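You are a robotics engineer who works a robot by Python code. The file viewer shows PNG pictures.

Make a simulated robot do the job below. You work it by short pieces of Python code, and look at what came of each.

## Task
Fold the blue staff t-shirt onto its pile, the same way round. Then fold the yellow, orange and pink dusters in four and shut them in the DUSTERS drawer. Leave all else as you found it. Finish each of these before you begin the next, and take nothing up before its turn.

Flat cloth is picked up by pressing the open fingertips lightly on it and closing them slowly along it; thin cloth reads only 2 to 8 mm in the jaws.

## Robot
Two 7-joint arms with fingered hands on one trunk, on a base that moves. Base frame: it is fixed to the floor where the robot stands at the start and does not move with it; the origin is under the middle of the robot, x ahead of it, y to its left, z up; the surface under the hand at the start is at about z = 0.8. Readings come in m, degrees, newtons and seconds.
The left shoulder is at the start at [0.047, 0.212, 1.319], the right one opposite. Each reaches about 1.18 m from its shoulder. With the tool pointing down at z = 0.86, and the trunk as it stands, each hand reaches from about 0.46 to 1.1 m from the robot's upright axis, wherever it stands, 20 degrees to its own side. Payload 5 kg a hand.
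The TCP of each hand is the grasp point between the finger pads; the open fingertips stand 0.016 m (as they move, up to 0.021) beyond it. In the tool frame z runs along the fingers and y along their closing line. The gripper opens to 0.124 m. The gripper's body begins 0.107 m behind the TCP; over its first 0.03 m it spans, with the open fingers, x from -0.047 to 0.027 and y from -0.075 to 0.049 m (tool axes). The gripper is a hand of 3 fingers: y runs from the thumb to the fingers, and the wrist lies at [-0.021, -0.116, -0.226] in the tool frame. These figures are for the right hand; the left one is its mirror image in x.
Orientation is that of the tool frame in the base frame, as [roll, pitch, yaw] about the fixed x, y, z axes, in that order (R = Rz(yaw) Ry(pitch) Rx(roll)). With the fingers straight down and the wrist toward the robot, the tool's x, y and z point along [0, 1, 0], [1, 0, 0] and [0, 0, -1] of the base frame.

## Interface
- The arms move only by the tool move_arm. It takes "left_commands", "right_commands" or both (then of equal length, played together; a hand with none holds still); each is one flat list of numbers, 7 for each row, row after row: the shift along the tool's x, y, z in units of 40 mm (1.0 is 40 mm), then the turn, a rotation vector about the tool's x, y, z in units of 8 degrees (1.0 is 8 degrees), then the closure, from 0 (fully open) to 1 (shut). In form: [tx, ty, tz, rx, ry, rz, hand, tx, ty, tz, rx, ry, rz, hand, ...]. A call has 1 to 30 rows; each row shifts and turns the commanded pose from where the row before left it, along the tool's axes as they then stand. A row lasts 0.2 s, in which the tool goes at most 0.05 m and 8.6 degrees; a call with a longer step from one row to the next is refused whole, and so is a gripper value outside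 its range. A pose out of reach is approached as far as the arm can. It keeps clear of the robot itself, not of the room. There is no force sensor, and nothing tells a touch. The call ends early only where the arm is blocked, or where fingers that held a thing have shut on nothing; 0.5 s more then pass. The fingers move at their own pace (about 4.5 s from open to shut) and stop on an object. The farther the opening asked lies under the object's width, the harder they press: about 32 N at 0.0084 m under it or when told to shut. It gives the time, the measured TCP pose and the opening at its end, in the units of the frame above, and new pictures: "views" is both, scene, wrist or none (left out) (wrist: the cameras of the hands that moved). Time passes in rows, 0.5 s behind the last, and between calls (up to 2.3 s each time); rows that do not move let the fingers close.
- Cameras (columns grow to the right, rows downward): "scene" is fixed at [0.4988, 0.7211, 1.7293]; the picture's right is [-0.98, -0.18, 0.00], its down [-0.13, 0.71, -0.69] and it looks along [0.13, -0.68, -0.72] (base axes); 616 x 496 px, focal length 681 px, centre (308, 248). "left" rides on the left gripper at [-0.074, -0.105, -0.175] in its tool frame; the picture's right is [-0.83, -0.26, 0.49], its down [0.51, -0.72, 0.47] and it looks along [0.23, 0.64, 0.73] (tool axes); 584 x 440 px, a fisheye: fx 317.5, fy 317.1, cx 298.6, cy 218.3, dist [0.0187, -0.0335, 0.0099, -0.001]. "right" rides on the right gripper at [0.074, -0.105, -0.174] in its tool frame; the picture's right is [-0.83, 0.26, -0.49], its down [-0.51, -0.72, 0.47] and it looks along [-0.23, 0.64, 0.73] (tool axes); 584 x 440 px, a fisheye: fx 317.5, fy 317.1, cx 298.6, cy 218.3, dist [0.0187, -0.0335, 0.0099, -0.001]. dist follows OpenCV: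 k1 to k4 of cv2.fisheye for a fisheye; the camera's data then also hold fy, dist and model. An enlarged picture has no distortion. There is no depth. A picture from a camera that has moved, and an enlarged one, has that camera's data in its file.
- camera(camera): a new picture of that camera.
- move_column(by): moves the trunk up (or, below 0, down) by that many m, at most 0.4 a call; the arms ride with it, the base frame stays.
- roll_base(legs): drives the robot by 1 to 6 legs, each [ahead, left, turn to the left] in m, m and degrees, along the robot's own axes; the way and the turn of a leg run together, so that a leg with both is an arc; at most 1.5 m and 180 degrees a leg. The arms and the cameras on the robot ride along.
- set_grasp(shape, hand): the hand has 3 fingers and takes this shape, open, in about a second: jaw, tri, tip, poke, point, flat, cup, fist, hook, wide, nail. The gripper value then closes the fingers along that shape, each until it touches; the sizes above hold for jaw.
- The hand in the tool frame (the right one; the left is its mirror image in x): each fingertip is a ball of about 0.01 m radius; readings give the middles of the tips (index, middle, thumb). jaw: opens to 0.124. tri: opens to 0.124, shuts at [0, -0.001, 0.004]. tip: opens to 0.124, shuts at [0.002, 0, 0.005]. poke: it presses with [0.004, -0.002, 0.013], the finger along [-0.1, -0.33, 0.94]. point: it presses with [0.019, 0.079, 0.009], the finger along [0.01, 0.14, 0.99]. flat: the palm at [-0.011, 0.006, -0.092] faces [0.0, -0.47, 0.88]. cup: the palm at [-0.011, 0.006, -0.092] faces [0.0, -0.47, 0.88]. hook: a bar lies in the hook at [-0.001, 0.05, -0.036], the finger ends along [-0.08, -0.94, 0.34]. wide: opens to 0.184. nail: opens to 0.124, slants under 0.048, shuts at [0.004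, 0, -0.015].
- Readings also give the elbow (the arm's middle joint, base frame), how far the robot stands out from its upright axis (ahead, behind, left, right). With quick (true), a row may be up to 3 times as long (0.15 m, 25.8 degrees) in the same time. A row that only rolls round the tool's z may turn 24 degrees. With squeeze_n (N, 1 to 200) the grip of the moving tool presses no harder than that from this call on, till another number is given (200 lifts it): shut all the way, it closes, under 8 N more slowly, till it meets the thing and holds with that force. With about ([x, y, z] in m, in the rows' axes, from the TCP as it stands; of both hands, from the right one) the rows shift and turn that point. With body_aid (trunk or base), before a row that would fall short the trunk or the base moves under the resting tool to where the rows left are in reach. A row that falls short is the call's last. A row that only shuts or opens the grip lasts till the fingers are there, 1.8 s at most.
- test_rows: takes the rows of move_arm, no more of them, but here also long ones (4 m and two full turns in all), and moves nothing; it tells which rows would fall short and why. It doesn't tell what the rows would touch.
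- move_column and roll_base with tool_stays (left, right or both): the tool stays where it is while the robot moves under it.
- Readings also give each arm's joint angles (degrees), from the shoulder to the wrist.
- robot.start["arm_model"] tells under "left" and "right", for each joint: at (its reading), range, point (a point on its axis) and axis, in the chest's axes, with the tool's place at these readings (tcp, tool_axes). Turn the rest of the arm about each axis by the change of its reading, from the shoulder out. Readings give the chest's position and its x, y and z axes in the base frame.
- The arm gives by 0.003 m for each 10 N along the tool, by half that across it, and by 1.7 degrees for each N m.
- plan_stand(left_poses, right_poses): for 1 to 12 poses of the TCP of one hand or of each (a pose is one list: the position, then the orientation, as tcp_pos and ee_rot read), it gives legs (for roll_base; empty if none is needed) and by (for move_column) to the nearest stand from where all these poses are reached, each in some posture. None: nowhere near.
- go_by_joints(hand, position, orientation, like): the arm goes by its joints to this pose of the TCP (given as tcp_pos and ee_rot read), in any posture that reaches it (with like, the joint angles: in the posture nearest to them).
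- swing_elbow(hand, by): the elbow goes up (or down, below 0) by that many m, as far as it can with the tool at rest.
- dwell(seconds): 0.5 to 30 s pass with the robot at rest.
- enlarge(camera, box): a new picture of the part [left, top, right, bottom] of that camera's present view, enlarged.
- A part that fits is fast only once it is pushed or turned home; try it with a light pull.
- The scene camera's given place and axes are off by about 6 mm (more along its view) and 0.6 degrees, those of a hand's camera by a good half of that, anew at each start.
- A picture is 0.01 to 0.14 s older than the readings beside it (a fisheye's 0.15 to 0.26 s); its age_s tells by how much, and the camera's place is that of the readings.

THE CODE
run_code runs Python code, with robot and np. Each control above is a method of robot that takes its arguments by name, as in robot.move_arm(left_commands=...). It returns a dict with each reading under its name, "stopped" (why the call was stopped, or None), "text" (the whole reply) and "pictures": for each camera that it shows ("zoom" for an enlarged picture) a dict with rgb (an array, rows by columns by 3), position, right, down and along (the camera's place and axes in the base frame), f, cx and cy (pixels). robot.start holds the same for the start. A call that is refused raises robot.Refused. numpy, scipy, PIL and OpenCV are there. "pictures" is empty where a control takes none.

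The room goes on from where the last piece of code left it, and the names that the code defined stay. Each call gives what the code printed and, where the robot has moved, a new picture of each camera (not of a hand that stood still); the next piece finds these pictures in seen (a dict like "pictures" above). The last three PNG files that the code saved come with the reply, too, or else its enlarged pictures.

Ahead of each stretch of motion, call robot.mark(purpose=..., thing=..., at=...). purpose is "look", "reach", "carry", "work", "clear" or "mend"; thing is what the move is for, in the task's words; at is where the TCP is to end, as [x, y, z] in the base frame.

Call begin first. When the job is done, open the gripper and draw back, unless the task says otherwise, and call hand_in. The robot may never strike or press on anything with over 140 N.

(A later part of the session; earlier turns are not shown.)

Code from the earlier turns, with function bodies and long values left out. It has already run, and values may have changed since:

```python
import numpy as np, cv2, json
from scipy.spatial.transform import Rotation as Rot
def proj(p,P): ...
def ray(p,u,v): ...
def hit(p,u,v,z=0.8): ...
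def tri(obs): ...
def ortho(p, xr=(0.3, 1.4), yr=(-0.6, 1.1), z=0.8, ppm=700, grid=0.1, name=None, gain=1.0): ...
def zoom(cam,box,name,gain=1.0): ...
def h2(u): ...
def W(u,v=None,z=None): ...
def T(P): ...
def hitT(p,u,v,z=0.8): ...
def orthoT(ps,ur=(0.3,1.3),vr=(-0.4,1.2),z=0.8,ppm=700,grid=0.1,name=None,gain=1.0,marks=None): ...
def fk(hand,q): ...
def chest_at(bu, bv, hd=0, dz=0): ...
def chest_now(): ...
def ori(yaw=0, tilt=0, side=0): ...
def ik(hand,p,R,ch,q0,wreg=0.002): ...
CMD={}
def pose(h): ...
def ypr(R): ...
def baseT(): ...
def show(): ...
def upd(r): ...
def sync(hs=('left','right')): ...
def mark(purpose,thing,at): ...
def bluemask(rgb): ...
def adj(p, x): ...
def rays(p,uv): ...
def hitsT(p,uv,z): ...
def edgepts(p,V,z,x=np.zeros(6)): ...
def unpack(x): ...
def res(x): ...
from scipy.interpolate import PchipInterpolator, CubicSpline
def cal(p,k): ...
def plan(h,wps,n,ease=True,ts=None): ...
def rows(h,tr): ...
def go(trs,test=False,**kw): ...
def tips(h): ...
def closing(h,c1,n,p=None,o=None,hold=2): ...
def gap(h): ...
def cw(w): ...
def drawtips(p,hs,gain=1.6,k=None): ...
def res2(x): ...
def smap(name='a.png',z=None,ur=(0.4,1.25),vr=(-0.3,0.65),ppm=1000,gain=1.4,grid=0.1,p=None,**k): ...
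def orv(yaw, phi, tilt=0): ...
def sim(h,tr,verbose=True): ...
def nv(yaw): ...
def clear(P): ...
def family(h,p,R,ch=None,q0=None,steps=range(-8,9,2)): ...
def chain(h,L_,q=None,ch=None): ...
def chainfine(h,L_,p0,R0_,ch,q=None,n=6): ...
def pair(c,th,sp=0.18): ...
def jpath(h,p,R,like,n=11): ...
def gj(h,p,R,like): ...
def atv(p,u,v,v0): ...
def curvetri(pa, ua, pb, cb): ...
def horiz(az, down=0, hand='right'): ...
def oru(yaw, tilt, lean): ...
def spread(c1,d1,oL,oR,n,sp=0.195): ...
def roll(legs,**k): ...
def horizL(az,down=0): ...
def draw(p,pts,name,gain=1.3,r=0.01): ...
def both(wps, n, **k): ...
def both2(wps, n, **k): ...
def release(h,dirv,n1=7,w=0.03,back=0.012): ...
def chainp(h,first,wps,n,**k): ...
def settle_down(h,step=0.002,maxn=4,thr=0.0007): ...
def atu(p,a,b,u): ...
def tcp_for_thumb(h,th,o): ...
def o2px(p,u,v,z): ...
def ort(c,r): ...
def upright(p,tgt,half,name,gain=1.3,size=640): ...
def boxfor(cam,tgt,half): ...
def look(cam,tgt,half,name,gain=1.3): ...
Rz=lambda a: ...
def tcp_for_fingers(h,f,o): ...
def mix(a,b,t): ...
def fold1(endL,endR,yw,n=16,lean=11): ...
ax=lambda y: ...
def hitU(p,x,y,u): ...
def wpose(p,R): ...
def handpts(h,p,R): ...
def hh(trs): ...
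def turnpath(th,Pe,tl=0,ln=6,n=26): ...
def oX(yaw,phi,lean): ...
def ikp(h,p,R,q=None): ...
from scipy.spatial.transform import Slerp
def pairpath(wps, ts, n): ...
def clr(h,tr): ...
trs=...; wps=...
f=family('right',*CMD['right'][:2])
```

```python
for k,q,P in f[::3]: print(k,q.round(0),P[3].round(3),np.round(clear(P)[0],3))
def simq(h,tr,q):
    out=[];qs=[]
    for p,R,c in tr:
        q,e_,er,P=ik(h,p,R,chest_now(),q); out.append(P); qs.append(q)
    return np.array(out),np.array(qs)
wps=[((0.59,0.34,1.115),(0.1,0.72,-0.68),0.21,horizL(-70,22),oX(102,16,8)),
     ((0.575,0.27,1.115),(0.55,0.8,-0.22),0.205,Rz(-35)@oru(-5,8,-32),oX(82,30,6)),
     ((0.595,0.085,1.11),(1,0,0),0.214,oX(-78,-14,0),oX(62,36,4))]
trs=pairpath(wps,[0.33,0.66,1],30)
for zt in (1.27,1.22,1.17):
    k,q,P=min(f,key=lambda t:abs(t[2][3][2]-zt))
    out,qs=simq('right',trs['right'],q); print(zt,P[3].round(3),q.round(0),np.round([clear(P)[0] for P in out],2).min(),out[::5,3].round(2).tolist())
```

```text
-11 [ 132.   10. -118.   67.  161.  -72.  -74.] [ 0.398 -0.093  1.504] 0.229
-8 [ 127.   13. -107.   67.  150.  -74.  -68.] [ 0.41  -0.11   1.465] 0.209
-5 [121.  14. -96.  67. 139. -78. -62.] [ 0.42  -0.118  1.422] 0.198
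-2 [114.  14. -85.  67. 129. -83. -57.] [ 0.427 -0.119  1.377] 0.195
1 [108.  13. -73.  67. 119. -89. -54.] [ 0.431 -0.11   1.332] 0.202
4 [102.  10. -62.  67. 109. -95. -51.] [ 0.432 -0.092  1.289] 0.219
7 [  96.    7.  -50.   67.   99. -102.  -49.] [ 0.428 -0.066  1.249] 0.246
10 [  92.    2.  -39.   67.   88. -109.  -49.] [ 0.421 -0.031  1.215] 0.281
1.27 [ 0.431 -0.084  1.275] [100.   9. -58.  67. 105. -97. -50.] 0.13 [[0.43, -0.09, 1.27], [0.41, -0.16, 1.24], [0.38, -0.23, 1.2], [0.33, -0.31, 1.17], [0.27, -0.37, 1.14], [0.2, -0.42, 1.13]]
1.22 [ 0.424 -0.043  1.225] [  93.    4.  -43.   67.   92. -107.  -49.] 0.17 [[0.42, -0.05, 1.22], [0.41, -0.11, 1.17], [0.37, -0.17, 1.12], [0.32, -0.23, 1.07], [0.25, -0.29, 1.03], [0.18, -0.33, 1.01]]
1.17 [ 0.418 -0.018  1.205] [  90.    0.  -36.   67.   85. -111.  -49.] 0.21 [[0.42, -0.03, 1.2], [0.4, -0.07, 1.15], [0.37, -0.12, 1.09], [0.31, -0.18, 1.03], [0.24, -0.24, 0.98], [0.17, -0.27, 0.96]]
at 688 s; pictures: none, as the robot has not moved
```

```python
mark('work','pink duster',trs['right'][-1][0])
r=upd(robot.swing_elbow(hand='right',by=-0.12)); print(r['stopped']); show()
trs=pairpath(wps,[0.33,0.66,1],32)
r=go(trs,test=True); c_,out=clr('right',trs['right']); print(c_.min())
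if 'short' not in r['text'] and c_.min()>0.14:
    r=go(trs); show(); print(gap('left'),gap('right'))
    e=look('scene',(0.595,0.085,0.98),0.22,'e',1.3)
    a=look('left',(0.595,0.085,0.98),0.2,'a',1.4)
    b=look('right',(0.595,0.085,0.98),0.2,'b',1.4)
```

```text
None
t 690.0 stopped None base [-0.097  0.159  1.6  ] chest z 1.3303
left: T[0.6165, 0.3504, 0.9999] ori[ 57.8  -0.3 -94.1] w=0.0 elbow[0.013 0.637 0.932] q=[25.2, 35.9, -33.8, 114.7, 127.6, 44.5, -5.4] dev(mm)[-1.7  0.5  2.4] [-0.3  0.1 -0.2]
right: T[0.6134, 0.3103, 1.2259] ori[114.7   1.3   5.7] w=0.0 elbow[ 0.426 -0.052  1.232] q=[93.9, 4.7, -45.3, 67.2, 93.9, -104.8, -48.6] dev(mm)[-1.6  0.3  0.9] [-0.  -0.3 -0.2]
left ik worst 0.0001 end q [ 117.   14. -107.   61.  138.  -63.  -42.] elbow [0.406 0.471 1.387] wrist [0.753 0.203 1.33 ] clear: table 0.182 side table 0.142 rack 0.508 max v 0.825
right ik worst 0.0002 end q [ 45.  44. -28. 141.  40. -67.  -7.] elbow [ 0.154 -0.368  1.023] wrist [ 0.327 -0.038  1.263] clear: table 0.303 side table 0.732 rack 0.163 max v 0.212
left max step 0.027 7.6
right max step 0.016 3.1
every row is in reach
left fingertips at the last pose, as now bent (base frame): [[0.693, -0.077, 1.109], [0.718, -0.069, 1.105], [0.701, -0.062, 1.108]]
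right fingertips at the last pose, as now bent (base frame): [[0.493, -0.034, 1.106], [0.51, -0.049, 1.118], [0.494, -0.049, 1.111]]
0.16
t 699.3 stopped None base [-0.097  0.159  1.6  ] chest z 1.3305
left: T[0.7003, 0.0864, 1.1131] ori[-78.1  -2.6 -13.6] w=0.0 elbow[0.407 0.482 1.359] q=[112.8, 15.8, -98.4, 61.8, 128.8, -65.5, -37.8] dev(mm)[-1.7  1.4  3.1] [-0.2 -0.1  0.2]
right: T[0.4879, 0.0858, 1.1109] ori[ 66.3  19.6 -31.4] w=0.0 elbow[ 0.162 -0.4    1.067] q=[50.2, 50.1, -34.3, 141.0, 38.8, -62.1, -1.3] dev(mm)[-0.1  0.8  0.9] [-0.3 -0.3  0. ]
[0.018 0.018] [0.016 0.018]
at 702 s; pictures: scene, right, left, e.png, a.png, b.png
```

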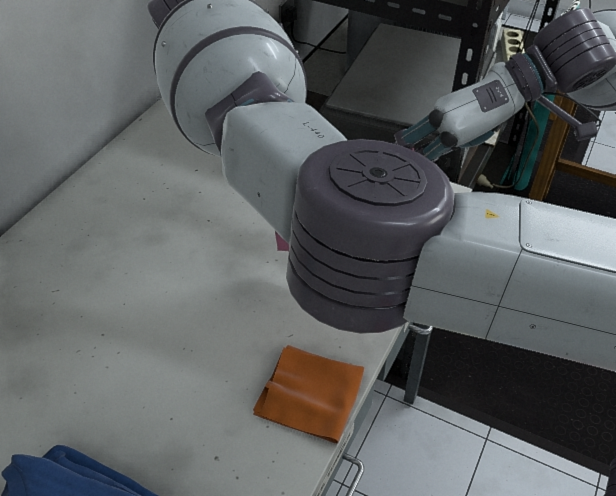

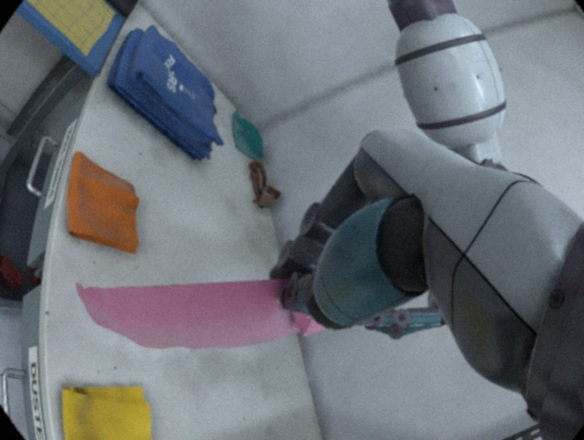

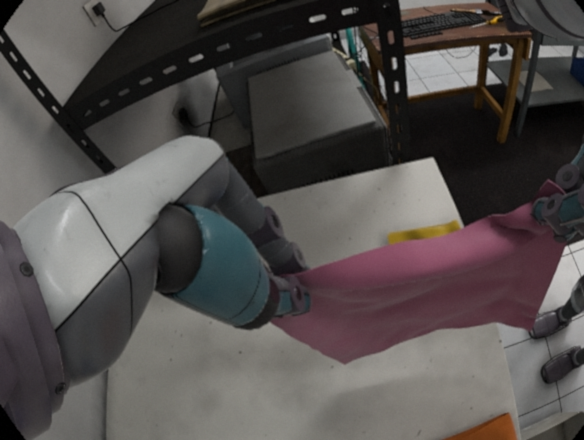

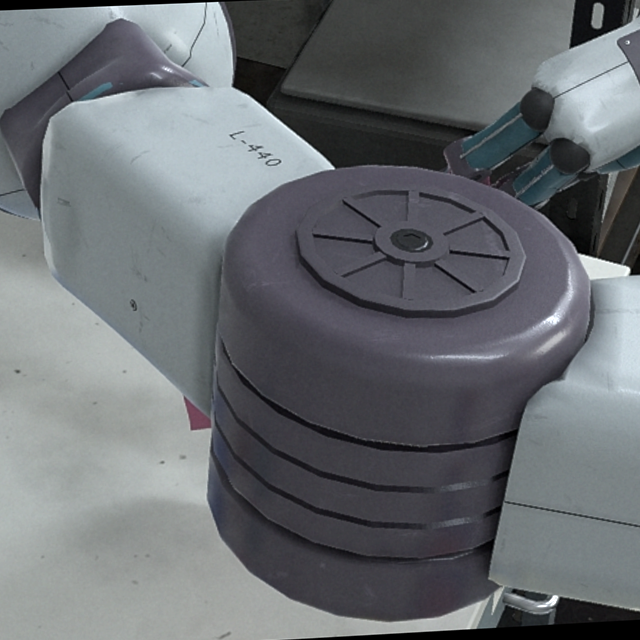

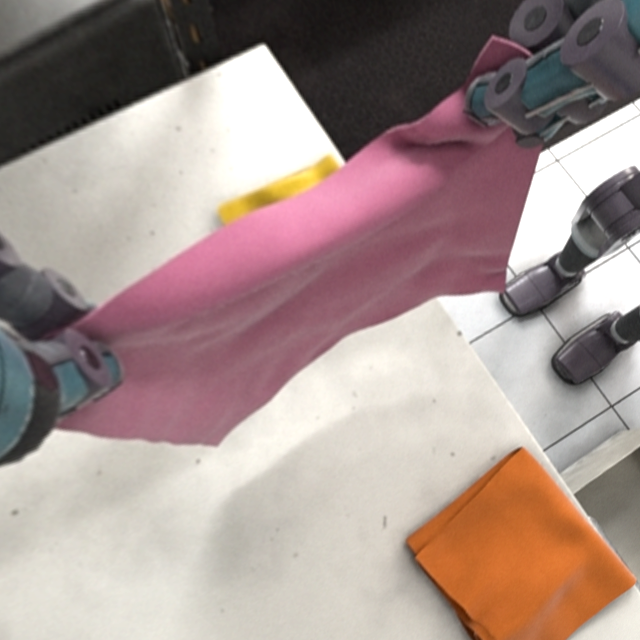

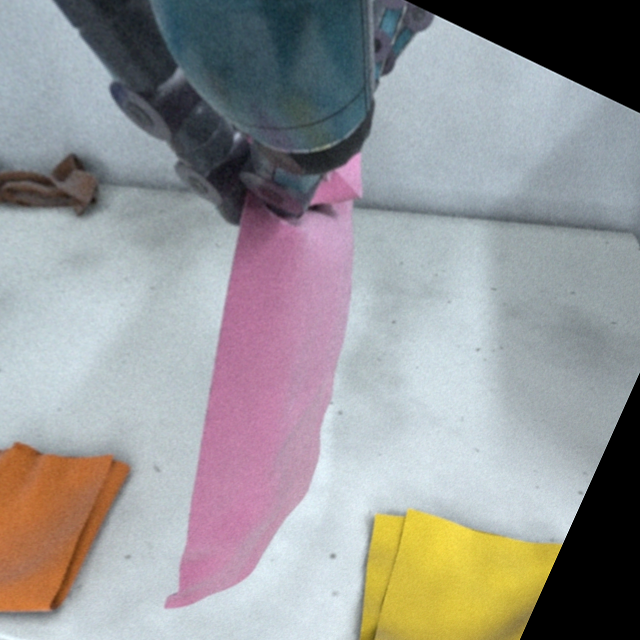

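```python
for n_,obs in [('near',[(a,505,291),(b,165,606)]),('far',[(a,217,446),(e,190,430)])]:
    X,er=tri(obs); print(n_,T(X).round(4),np.round(er,4))
for xy in [(128,462),(52,610)]: print('orange',hitT(b,*xy,0.803).round(3))
for xy in [(374,515),(360,639)]: print('yellow',hitT(b,*xy,0.803).round(3))
a2=look('left',(0.49,0.085,1.10),0.05,'a2',1.4)
b2=look('right',(0.49,0.085,1.10),0.05,'b2',1.4)
a3=look('left',(0.70,0.085,1.10),0.06,'a3',1.4)
```

```text
near [0.443 0.124 0.904] [0.007 0.007]
far [0.701 0.097 0.838] [0.003 0.003]
orange [0.607 0.256 0.803]
orange [0.475 0.243 0.803]
yellow [0.597 0.042 0.803]
yellow [0.499 0.038 0.803]
at 703 s; pictures: a2.png, b2.png, a3.png
```

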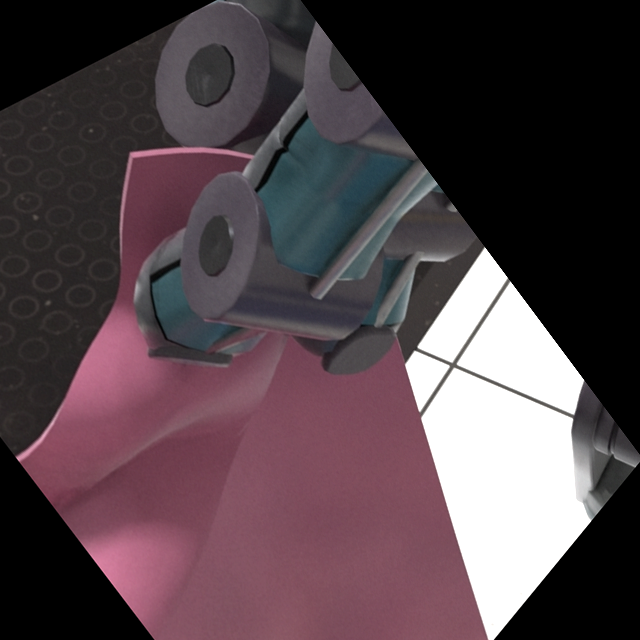

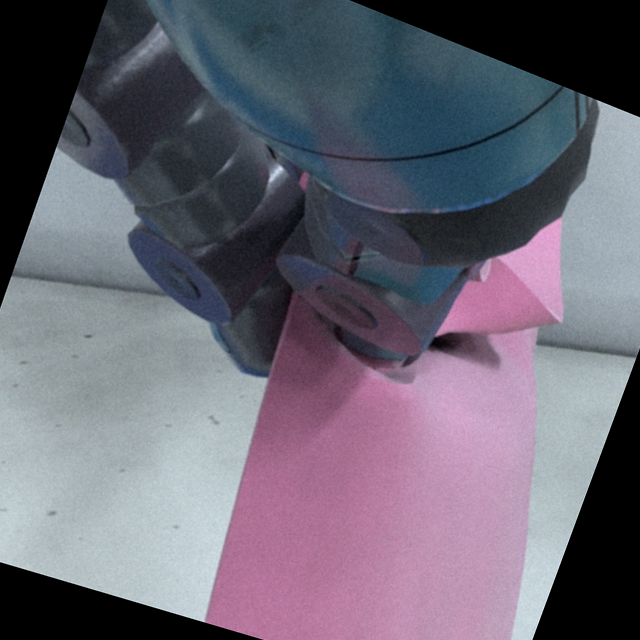

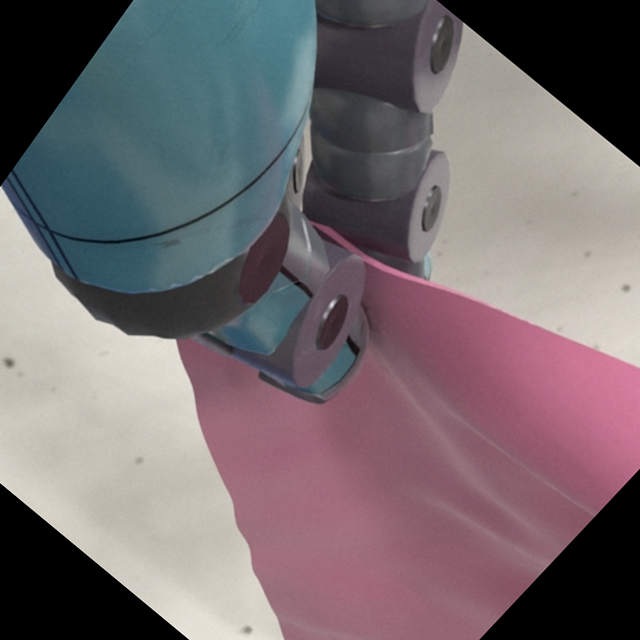

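```python
a=look('left',(0.58,0.095,0.87),0.16,'a',1.3)
b=look('right',(0.52,0.095,0.87),0.10,'b',1.4)
e=look('scene',(0.70,0.095,0.85),0.07,'e',1.4)
print([T(np.array(p_['position'])).round(3) for p_ in (a,b)])
```

```text
[array([0.646, 0.171, 1.307]), array([0.294, 0.021, 1.182])]
at 703 s; pictures: a.png, b.png, e.png
```

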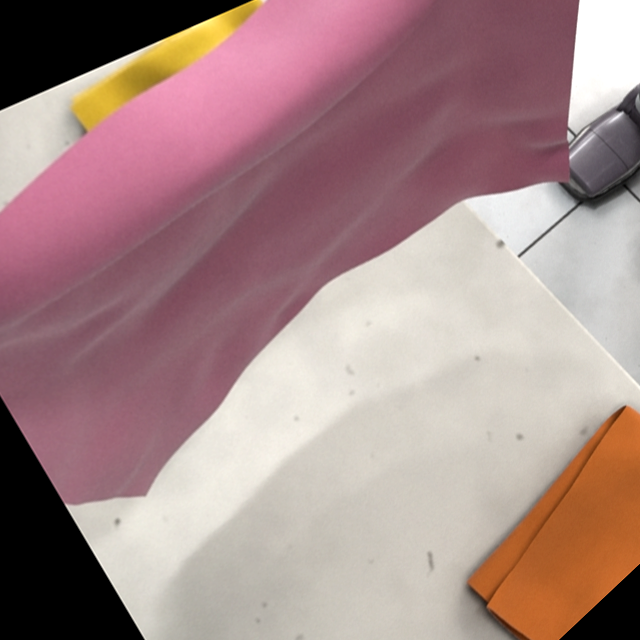

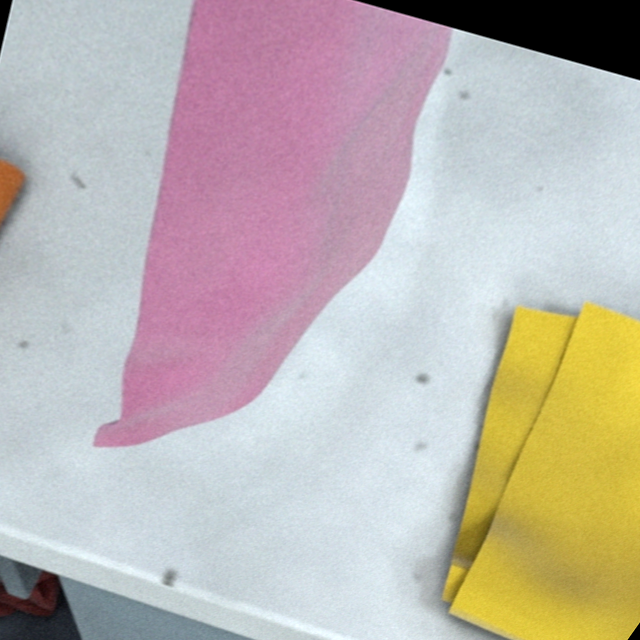

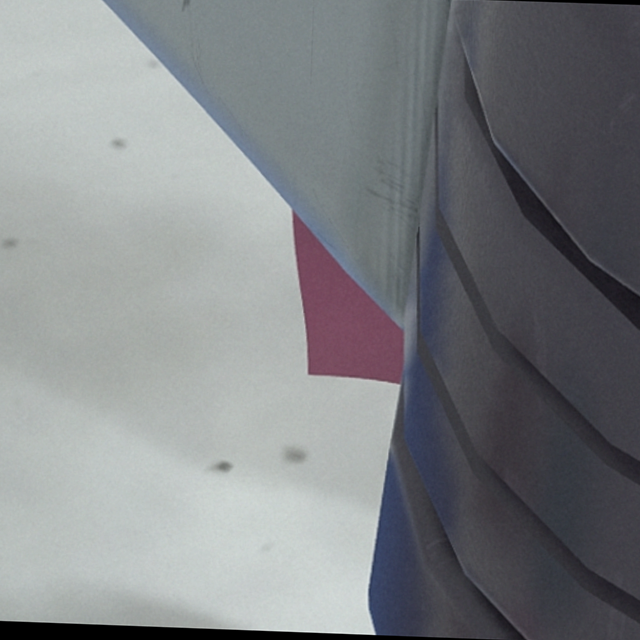

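```python
for n_,obs in [('near',[(a,568,181),(b,93,445)]),('far',[(a,146,496),(e,309,374)]),('spot edge',[(a,500,243),(b,170,577)]),('dash',[(a,431,560),(b,79,182)])]:
    X,er=tri(obs); print(n_,T(X).round(4),np.round(er,4))
botB=[(93,445),(130,445),(190,425),(245,406),(275,370),(330,300),(380,250),(408,180),(415,120),(450,40)]
for xy in [(530,186),(464,200),(400,243),(330,281),(280,330),(240,378),(215,412),(170,457)]: print(xy,curvetri(a,xy,b,botB))
```

```text
near [0.445 0.13  0.895] [0.004 0.004]
far [0.702 0.1   0.836] [0.002 0.002]
spot edge [0.456 0.121 0.799] [0.005 0.005]
dash [0.61  0.227 0.799] [0.003 0.003]
(530, 186) (array([0.459, 0.115, 0.888]), np.float64(0.0001))
(464, 200) (array([0.488, 0.098, 0.885]), np.float64(0.0))
(400, 243) (array([0.525, 0.093, 0.876]), np.float64(0.0001))
(330, 281) (array([0.564, 0.084, 0.876]), np.float64(0.0))
(280, 330) (array([0.599, 0.088, 0.879]), np.float64(0.0))
(240, 378) (array([0.629, 0.091, 0.869]), np.float64(0.0001))
(215, 412) (array([0.649, 0.094, 0.856]), np.float64(0.0001))
(170, 457) (array([0.681, 0.095, 0.847]), np.float64(0.0001))
at 703 s; pictures: none, as the robot has not moved
```

```python
for xy in [(118,521),(297,417),(350,370),(352,393),(477,357),(519,436)]: print('a',xy,hitT(a,*xy,0.8).round(4))
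for xy in [(222,466),(295,455),(118,143),(10,243),(152,63)]: print('e',xy,hitT(e,*xy,0.8).round(4))
for z in (0.84,0.86,0.88): print(z,hitT(a,146,496,z).round(3),hitT(e,309,374,z).round(3))
for z in (0.86,0.88,0.90): print(z,hitT(a,568,181,z).round(3),hitT(b,93,445,z).round(3))
a4=look('left',(0.70,0.095,0.9),0.12,'a4',1.3)
```

```text
a (118, 521) [0.728 0.096 0.8  ]
a (297, 417) [0.616 0.117 0.8  ]
a (350, 370) [0.576 0.116 0.8  ]
a (352, 393) [0.584 0.127 0.8  ]
a (477, 357) [0.516 0.158 0.8  ]
a (519, 436) [0.529 0.207 0.8  ]
e (222, 466) [0.72  0.104 0.8  ]
e (295, 455) [0.708 0.093 0.8  ]
e (118, 143) [0.795 0.026 0.8  ]
e (10, 243) [0.799 0.067 0.8  ]
e (152, 63) [ 0.802 -0.002  0.8  ]
0.84 [0.703 0.101 0.84 ] [0.699 0.102 0.84 ]
0.86 [0.701 0.104 0.86 ] [0.689 0.118 0.86 ]
0.88 [0.698 0.107 0.88 ] [0.68  0.135 0.88 ]
0.86 [0.43  0.122 0.86 ] [0.461 0.147 0.86 ]
0.88 [0.439 0.125 0.88 ] [0.451 0.139 0.88 ]
0.9 [0.449 0.127 0.9  ] [0.44  0.132 0.9  ]
at 703 s; pictures: a4.png
```

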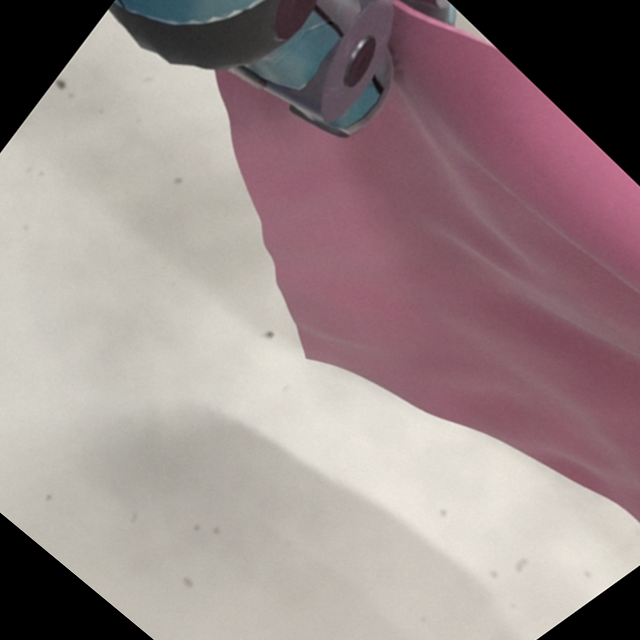

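```python
tL=plan('left',[((0.706,0.068,1.073),oX(-80,-14,0),None)],9)
tR=plan('right',[((0.485,0.064,1.044),oX(86,36,0),None)],9)
r=go({'left':tL,'right':tR},test=True); print(clr('right',tR)[0].min())
if 'short' not in r['text']:
    mark('work','pink duster',tL[-1][0])
    r=go({'left':tL,'right':tR}); show(); print(gap('left'),gap('right'))
    a=look('left',(0.58,0.075,0.83),0.17,'a',1.3)
    b=look('right',(0.54,0.075,0.85),0.13,'b',1.4)
```

```text
left ik worst 0.0001 end q [110.  13. -98.  57. 129. -66. -42.] elbow [0.413 0.457 1.333] wrist [0.761 0.186 1.292] clear: table 0.492 side table 0.547 rack 0.491 max v 0.477
right ik worst 0.0001 end q [ 56.  56. -44. 135.  55. -58. -30.] elbow [ 0.162 -0.429  1.114] wrist [ 0.363 -0.053  1.234] clear: table 0.39 side table 0.768 rack 0.226 max v -0.04
left max step 0.006 0.3
right max step 0.01 3.8
every row is in reach
left fingertips at the last pose, as now bent (base frame): [[0.686, -0.133, 1.072], [0.711, -0.127, 1.069], [0.696, -0.119, 1.072]]
right fingertips at the last pose, as now bent (base frame): [[0.481, -0.067, 1.036], [0.501, -0.073, 1.051], [0.486, -0.079, 1.044]]
0.23
t 705.8 stopped None base [-0.097  0.159  1.6  ] chest z 1.3297
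left: T[0.7034, 0.0684, 1.0761] ori[-80.3  -2.  -13.6] w=0.0 elbow[0.413 0.462 1.335] q=[110.2, 13.3, -98.4, 58.7, 129.0, -65.1, -41.5] dev(mm)[-2.6  0.4  3.1] [-0.3 -0.2 -0. ]
right: T[0.4847, 0.0634, 1.0448] ori[ 87.    2.2 -36. ] w=0.0 elbow[ 0.164 -0.429  1.112] q=[55.9, 56.0, -43.8, 135.3, 55.3, -58.4, -30.2] dev(mm)[-0.3 -0.6  0.8] [-0.2 -0.1  0.2]
[0.018 0.018] [0.015 0.018]
at 706 s; pictures: scene, right, left, a.png, b.png
```

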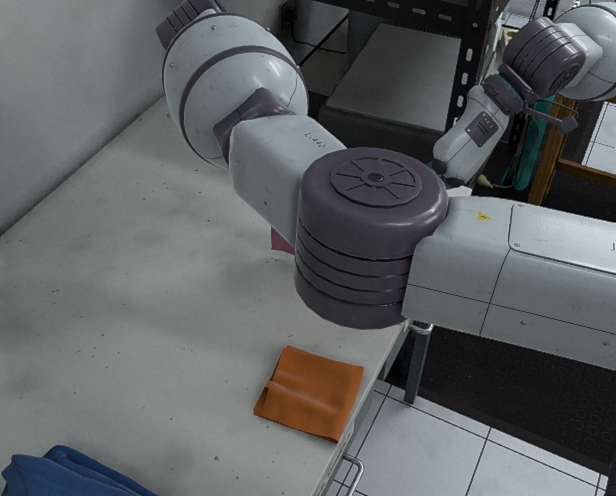

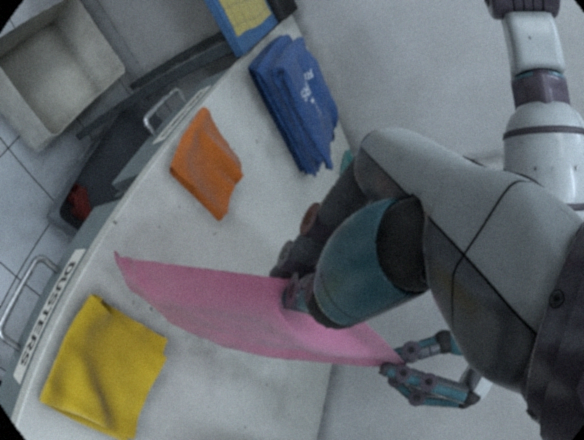

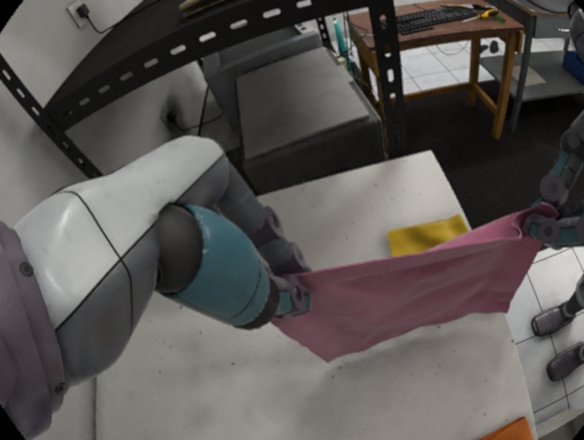

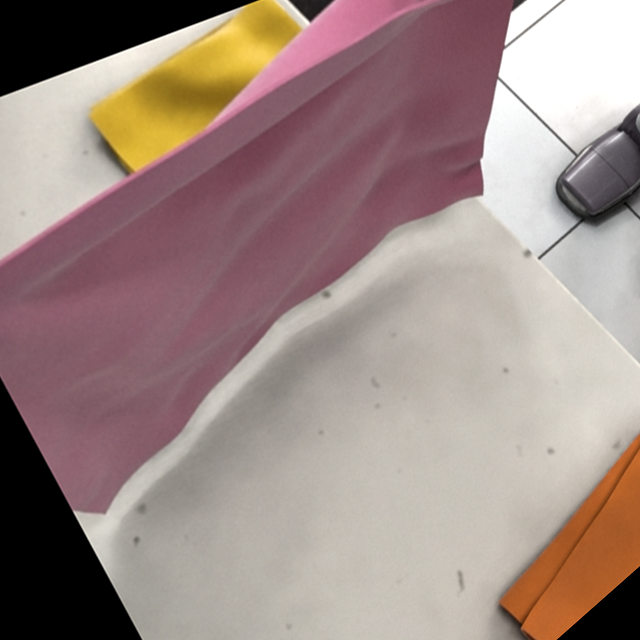

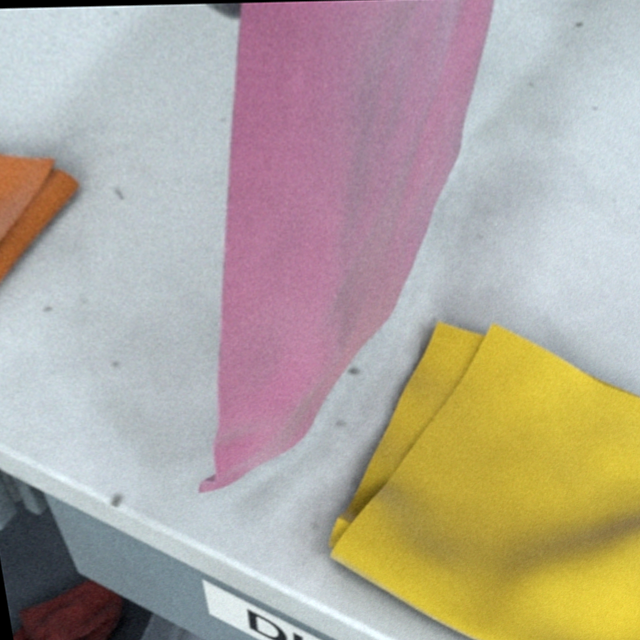

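```python
e=look('scene',(0.72,0.075,0.82),0.07,'e',1.4)
for n_,obs in [('near',[(a,482,194),(b,198,492)]),('spot edge',[(a,527,253),(b,117,500)]),('dash',[(a,461,580),(b,119,193)]),('spot',[(a,326,294),(b,353,371)])]:
    X,er=tri(obs); print(n_,T(X).round(4),np.round(er,4))
botB=[(198,492),(240,477),(298,443),(320,405),(350,365),(390,318),(420,250),(440,200),(460,155),(475,80),(492,0)]
for xy in [(455,202),(395,228),(340,277),(280,317),(230,372),(180,432),(130,477)]: print(xy,curvetri(a,xy,b,botB))
for z in (0.805,0.815,0.825): print(hitT(a,105,513,z).round(3))
```

```text
near [0.462 0.083 0.828] [0.004 0.004]
spot edge [0.456 0.121 0.801] [0.004 0.004]
dash [0.61  0.227 0.801] [0.003 0.003]
spot [0.56  0.064 0.799] [0.004 0.004]
(455, 202) (array([0.479, 0.073, 0.827]), np.float64(0.0001))
(395, 228) (array([0.515, 0.063, 0.829]), np.float64(0.0))
(340, 277) (array([0.554, 0.062, 0.821]), np.float64(0.0))
(280, 317) (array([0.595, 0.059, 0.827]), np.float64(0.0001))
(230, 372) (array([0.634, 0.064, 0.824]), np.float64(0.0))
(180, 432) (array([0.674, 0.07 , 0.817]), np.float64(0.0))
(130, 477) (array([0.707, 0.073, 0.829]), np.float64(0.0001))
[0.731 0.075 0.805]
[0.73  0.077 0.815]
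[0.728 0.079 0.825]
at 706 s; pictures: e.png
```

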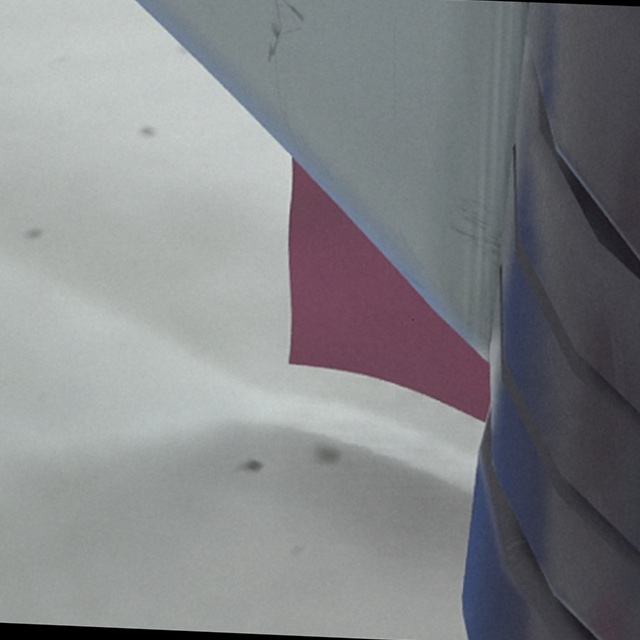

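```python
ts=[0.17,0.5,1]
tL=plan('left',[((0.706,0.086,1.049),oX(-80,-14,2),None),((0.706,0.141,0.994),oX(-79,-13,8),None),((0.706,0.238,0.924),oX(-78,-12,12),None)],20,ts=ts)
tR=plan('right',[((0.485,0.084,1.014),oX(84,36,1),None),((0.485,0.139,0.959),oX(74,36,5),None),((0.485,0.232,0.895),oX(55,35,10),None)],20,ts=ts)
r=go({'left':tL,'right':tR},test=True); print(clr('right',tR)[0].min())
if 'short' not in r['text']:
    mark('work','pink duster',tL[-1][0])
    r=go({'left':tL,'right':tR}); show(); print(gap('left'),gap('right'))
    a=look('left',(0.59,0.13,0.81),0.18,'a',1.3)
    b=look('right',(0.56,0.12,0.81),0.14,'b',1.4)
```

```text
left ik worst 0.0001 end q [ 106.   22. -107.   62.  120.  -62.  -46.] elbow [0.392 0.535 1.293] wrist [0.75  0.307 1.165] clear: table 0.365 side table 0.452 rack 0.492 max v 0.535
right ik worst 0.0002 end q [ 27.  25. -41. 125.   6. -47.  -2.] elbow [ 0.055 -0.23   0.889] wrist [0.316 0.099 1.031] clear: table 0.262 side table 0.533 rack 0.228 max v 0.099
left max step 0.016 1.2
right max step 0.015 2.9
every row is in reach
left fingertips at the last pose, as now bent (base frame): [[0.733, 0.031, 0.921], [0.759, 0.037, 0.922], [0.743, 0.044, 0.925]]
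right fingertips at the last pose, as now bent (base frame): [[0.531, 0.098, 0.889], [0.546, 0.078, 0.899], [0.531, 0.082, 0.892]]
0.23
t 710.5 stopped None base [-0.097  0.159  1.6  ] chest z 1.3294
left: T[0.704, 0.2382, 0.926] ori[-77.7 -14.   -9.6] w=0.0 elbow[0.391 0.538 1.293] q=[105.7, 22.6, -107.2, 62.4, 120.4, -61.9, -45.6] dev(mm)[-2.   0.2  2. ] [-0.3  0.3  0.2]
right: T[0.4857, 0.2316, 0.8952] ori[ 58.6  27.6 -24.9] w=0.0 elbow[ 0.056 -0.23   0.889] q=[27.0, 25.0, -40.8, 125.2, 5.4, -47.0, -2.4] dev(mm)[ 0.7 -0.4  0.2] [-0.4 -0.4  0.3]
[0.019 0.018] [0.015 0.018]
at 711 s; pictures: scene, right, left, a.png, b.png
```

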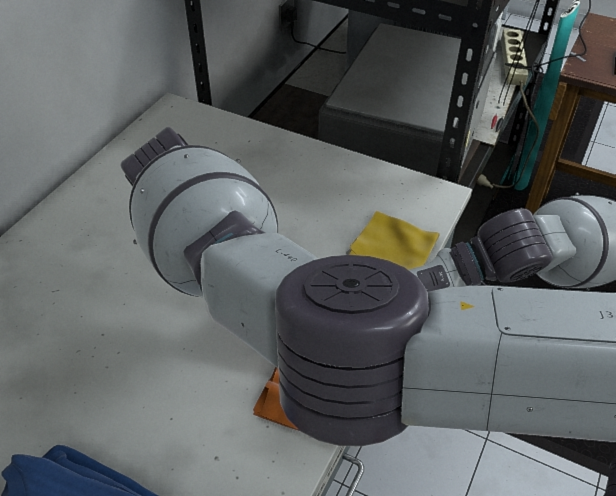

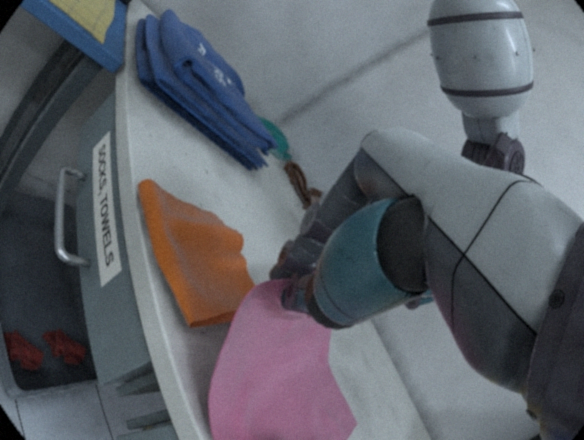

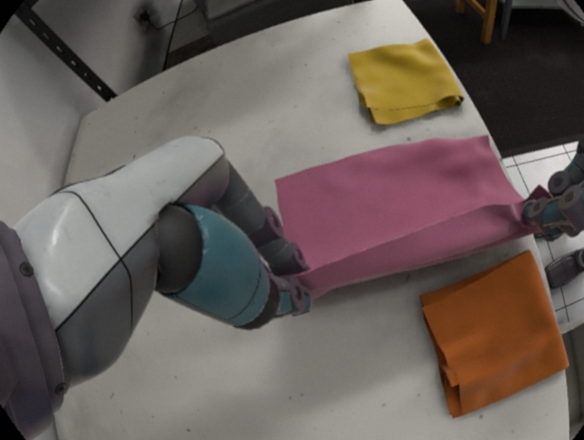

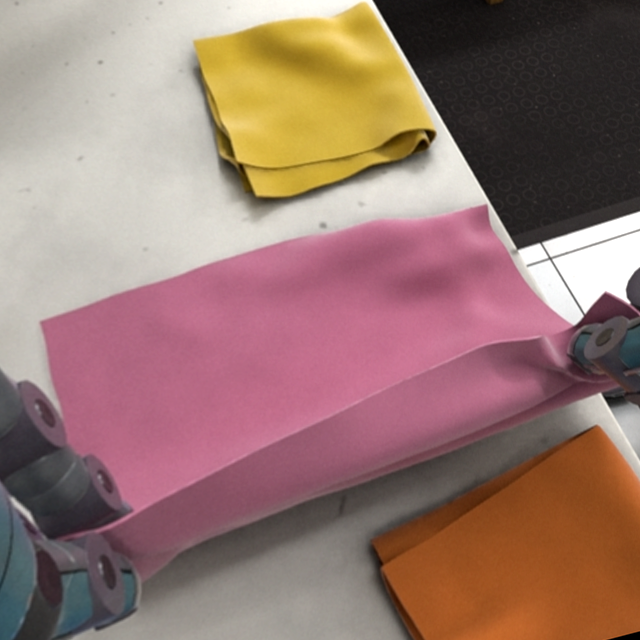

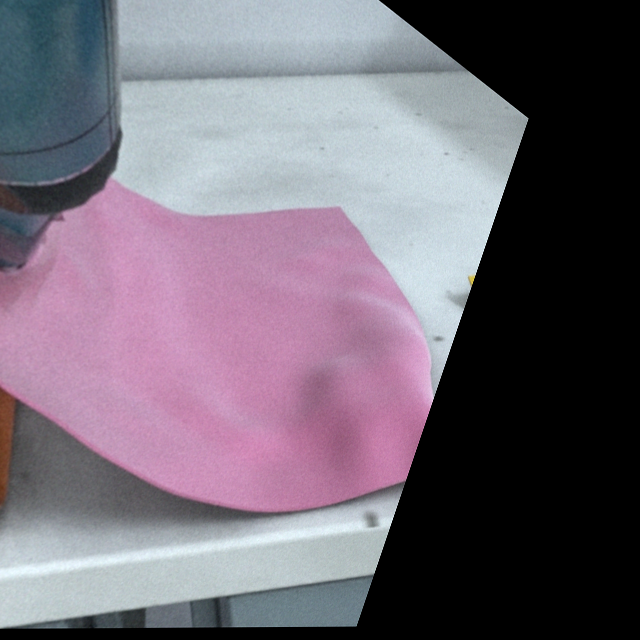

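```python
for n_,xy in [('far',(40,321)),('near',(487,205)),('mid',(290,240)),('side',(525,300))]: print(n_,hitT(a,*xy,0.801).round(4))
print('far (r)',hitT(b,341,208,0.801).round(4), T(tri([(a,40,321),(b,341,208)])[0]).round(4))
print('spot',hitT(a,324,226,0.8).round(4),hitT(b,438,339,0.8).round(4),'edge spot',hitT(a,516,253,0.8).round(4),hitT(b,371,518,0.8).round(4))
# held hem: assume height ~ 0.92
for xy in [(130,512),(230,458),(350,408),(430,370),(495,343),(550,337),(607,294)]: print(xy,[hitT(a,*xy,z).round(3).tolist() for z in (0.90,0.92,0.94)])
a2=look('left',(0.49,0.23,0.895),0.06,'a2',1.4)
orthoT([a],(0.42,0.76),(0.02,0.28),0.801,2000,0.02,'o.png',1.3);
```

```text
far [0.741 0.071 0.801]
near [0.461 0.085 0.801]
mid [0.587 0.067 0.801]
side [0.471 0.154 0.801]
far (r) [0.722 0.074 0.801] [0.743 0.068 0.794]
spot [0.564 0.064 0.8  ] [0.55  0.068 0.8  ] edge spot [0.46  0.123 0.8  ] [0.449 0.126 0.8  ]
(130, 512) [[0.694, 0.221, 0.9], [0.69, 0.227, 0.92], [0.686, 0.232, 0.94]]
(230, 458) [[0.656, 0.215, 0.9], [0.655, 0.221, 0.92], [0.654, 0.227, 0.94]]
(350, 408) [[0.607, 0.212, 0.9], [0.611, 0.218, 0.92], [0.614, 0.224, 0.94]]
(430, 370) [[0.572, 0.208, 0.9], [0.579, 0.214, 0.92], [0.585, 0.221, 0.94]]
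(495, 343) [[0.543, 0.206, 0.9], [0.552, 0.213, 0.92], [0.561, 0.219, 0.94]]
(550, 337) [[0.521, 0.211, 0.9], [0.532, 0.217, 0.92], [0.543, 0.224, 0.94]]
(607, 294) [[0.49, 0.202, 0.9], [0.503, 0.209, 0.92], [0.516, 0.216, 0.94]]
at 711 s; pictures: a2.png, o.png
```

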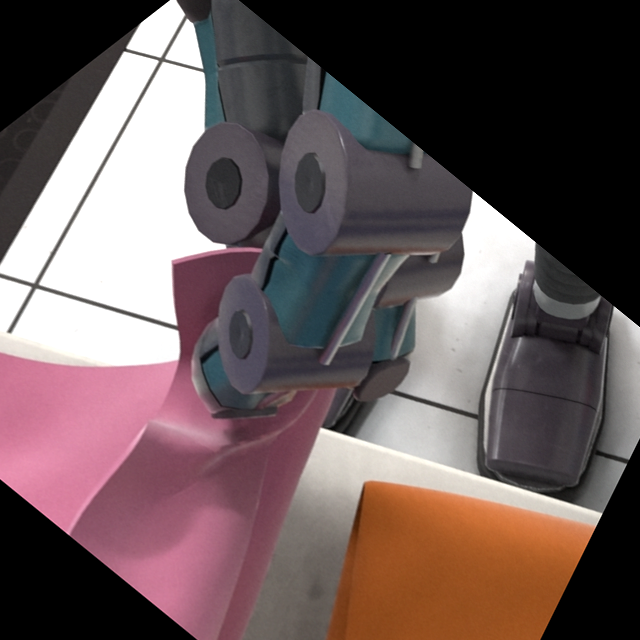

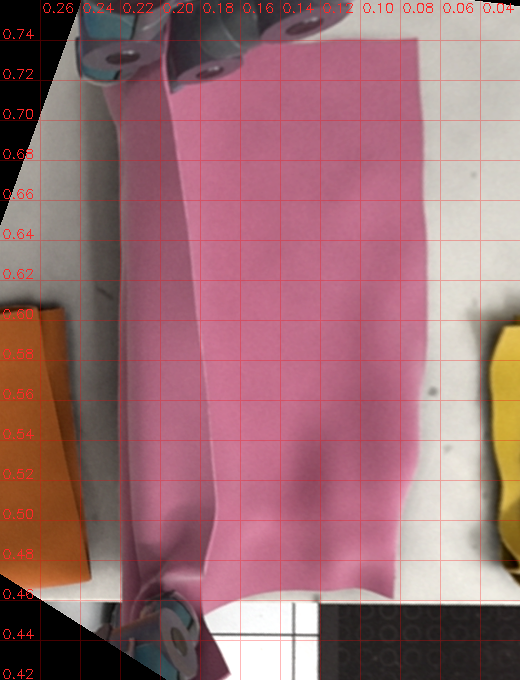

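```python
tL=plan('left',[((0.707,0.186,0.904),oX(-78,-12,17),None),((0.708,0.131,0.867),oX(-77,-11,24),None),((0.709,0.090,0.832),oX(-76,-10,28),None)],17,ts=[0.35,0.72,1])
tR=plan('right',[((0.485,0.191,0.882),oX(44,35,12),None),((0.484,0.146,0.858),oX(32,34,14),None),((0.484,0.112,0.834),oX(24,33,14),None)],17,ts=[0.35,0.72,1])
r=go({'left':tL,'right':tR},test=True); print(clr('right',tR)[0].min(),hh({'left':tL,'right':tR}).min())
if 'short' not in r['text']:
    mark('work','pink duster',tL[-1][0])
    r=go({'left':tL,'right':tR}); show(); print(gap('left'),gap('right'))
    a=look('left',(0.60,0.13,0.81),0.17,'a',1.3)
    b=look('right',(0.52,0.12,0.81),0.10,'b',1.4)
    a2=look('left',(0.71,0.10,0.81),0.07,'a2',1.4)
```

```text
left ik worst 0.0001 end q [ 101.   -2. -117.   44.  111.  -61.  -33.] elbow [0.415 0.339 1.25 ] wrist [0.741 0.089 1.084] clear: table 0.284 side table 0.454 rack 0.394 max v 0.53
right ik worst 0.0002 end q [  6.  18. -20. 124.  -3. -34.  15.] elbow [-0.106 -0.188  0.867] wrist [0.28  0.014 0.95 ] clear: table 0.22 side table 0.535 rack 0.38 max v 0.096
left max step 0.014 1.5
right max step 0.011 2.7
every row is in reach
left fingertips at the last pose, as now bent (base frame): [[0.696, -0.112, 0.827], [0.721, -0.105, 0.833], [0.704, -0.099, 0.836]]
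right fingertips at the last pose, as now bent (base frame): [[0.503, -0.017, 0.833], [0.505, -0.043, 0.833], [0.494, -0.03, 0.829]]
0.38 0.169
t 714.4 stopped None base [-0.097  0.159  1.6  ] chest z 1.3294
left: T[0.7071, 0.0893, 0.8344] ori[-74.3 -29.3  -2.5] w=0.0 elbow[0.416 0.342 1.253] q=[101.7, -1.4, -117.0, 44.8, 111.7, -61.2, -33.0] dev(mm)[-1.9 -0.7  2.4] [-0.3  0.1 -0.1]
right: T[0.4857, 0.1114, 0.835] ori[20.  35.9  0.2] w=0.0 elbow[-0.105 -0.188  0.867] q=[6.0, 17.7, -19.7, 123.5, -2.3, -33.5, 15.1] dev(mm)[ 1.7 -0.6  1. ] [-0.  -0.4  0.2]
[0.019 0.018] [0.015 0.017]
at 715 s; pictures: scene, right, left, a.png, b.png, a2.png
```

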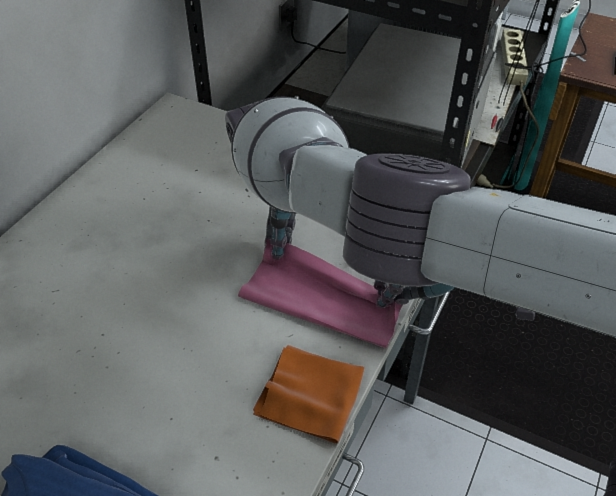

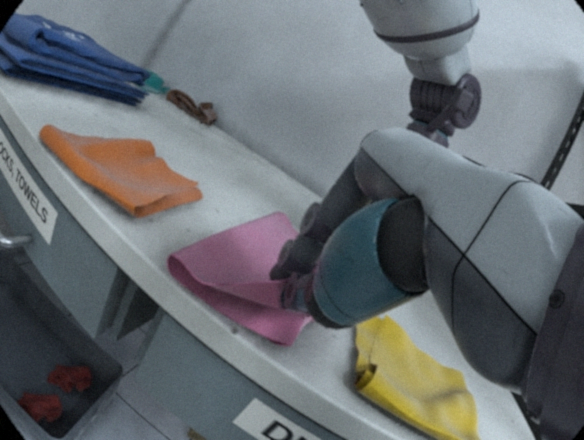

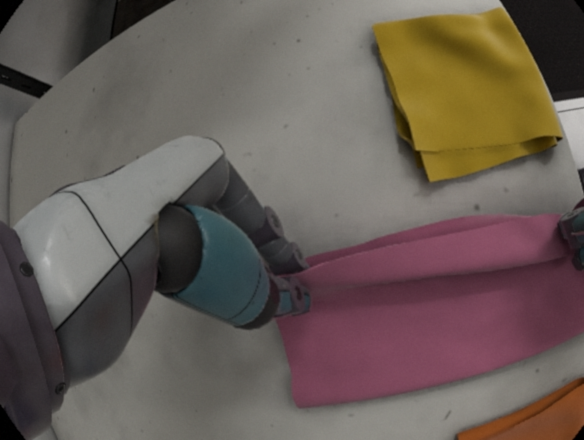

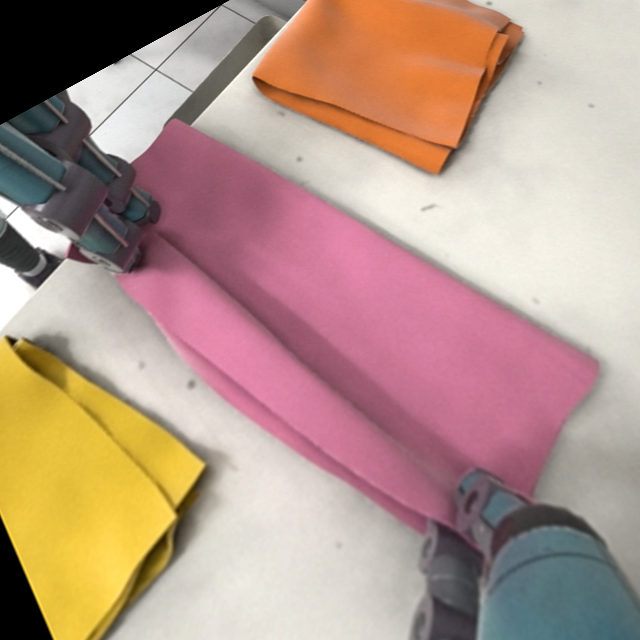

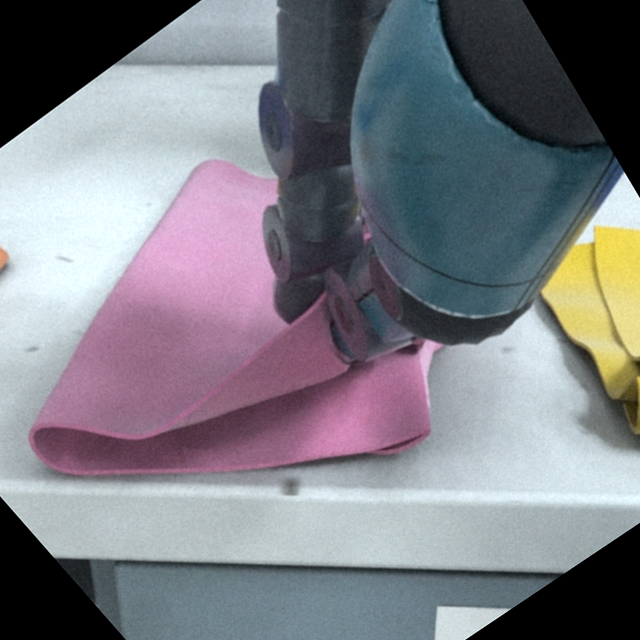

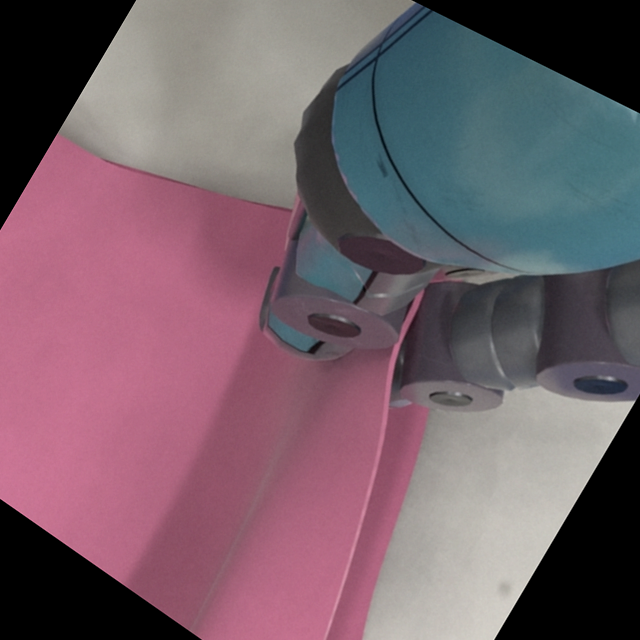

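```python
tL=[(p,R,cw(0.036)) for p,R,c in plan('left',[((0.711,0.080,0.836),None,None)],8,ease=False)]
tR=[(p,R,cw(0.036)) for p,R,c in plan('right',[((0.480,0.104,0.838),None,None)],8,ease=False)]
mark('clear','pink duster',tL[-1][0])
r=go({'left':tL,'right':tR}); show(); print(np.round(tips('left'),3),np.round(tips('right'),3))
b=look('right',(0.50,0.11,0.81),0.08,'b',1.4)
a2=look('left',(0.71,0.10,0.81),0.07,'a2',1.4)
e=look('scene',(0.60,0.13,0.81),0.17,'e',1.3)
```

```text
t 716.5 stopped None base [-0.097  0.159  1.6  ] chest z 1.3301
left: T[0.7094, 0.0787, 0.8398] ori[-74.3 -29.3  -2.5] w=0.0366 elbow[0.412 0.337 1.237] q=[99.0, -1.7, -109.8, 42.9, 104.6, -64.7, -32.5] dev(mm)[-1.6 -1.3  3.8] [-0.3  0.1 -0.1]
right: T[0.4813, 0.1029, 0.8386] ori[19.9 35.9  0.1] w=0.0371 elbow[-0.109 -0.197  0.871] q=[5.2, 18.6, -19.1, 124.3, -1.7, -33.5, 15.3] dev(mm)[ 1.3 -1.1  0.6] [-0.1 -0.4  0.1]
[[0.707 0.055 0.822]
 [0.729 0.062 0.822]
 [0.702 0.105 0.852]] [[0.502 0.12  0.851]
 [0.511 0.097 0.851]
 [0.461 0.095 0.819]]
at 717 s; pictures: scene, right, left, b.png, a2.png, e.png
```

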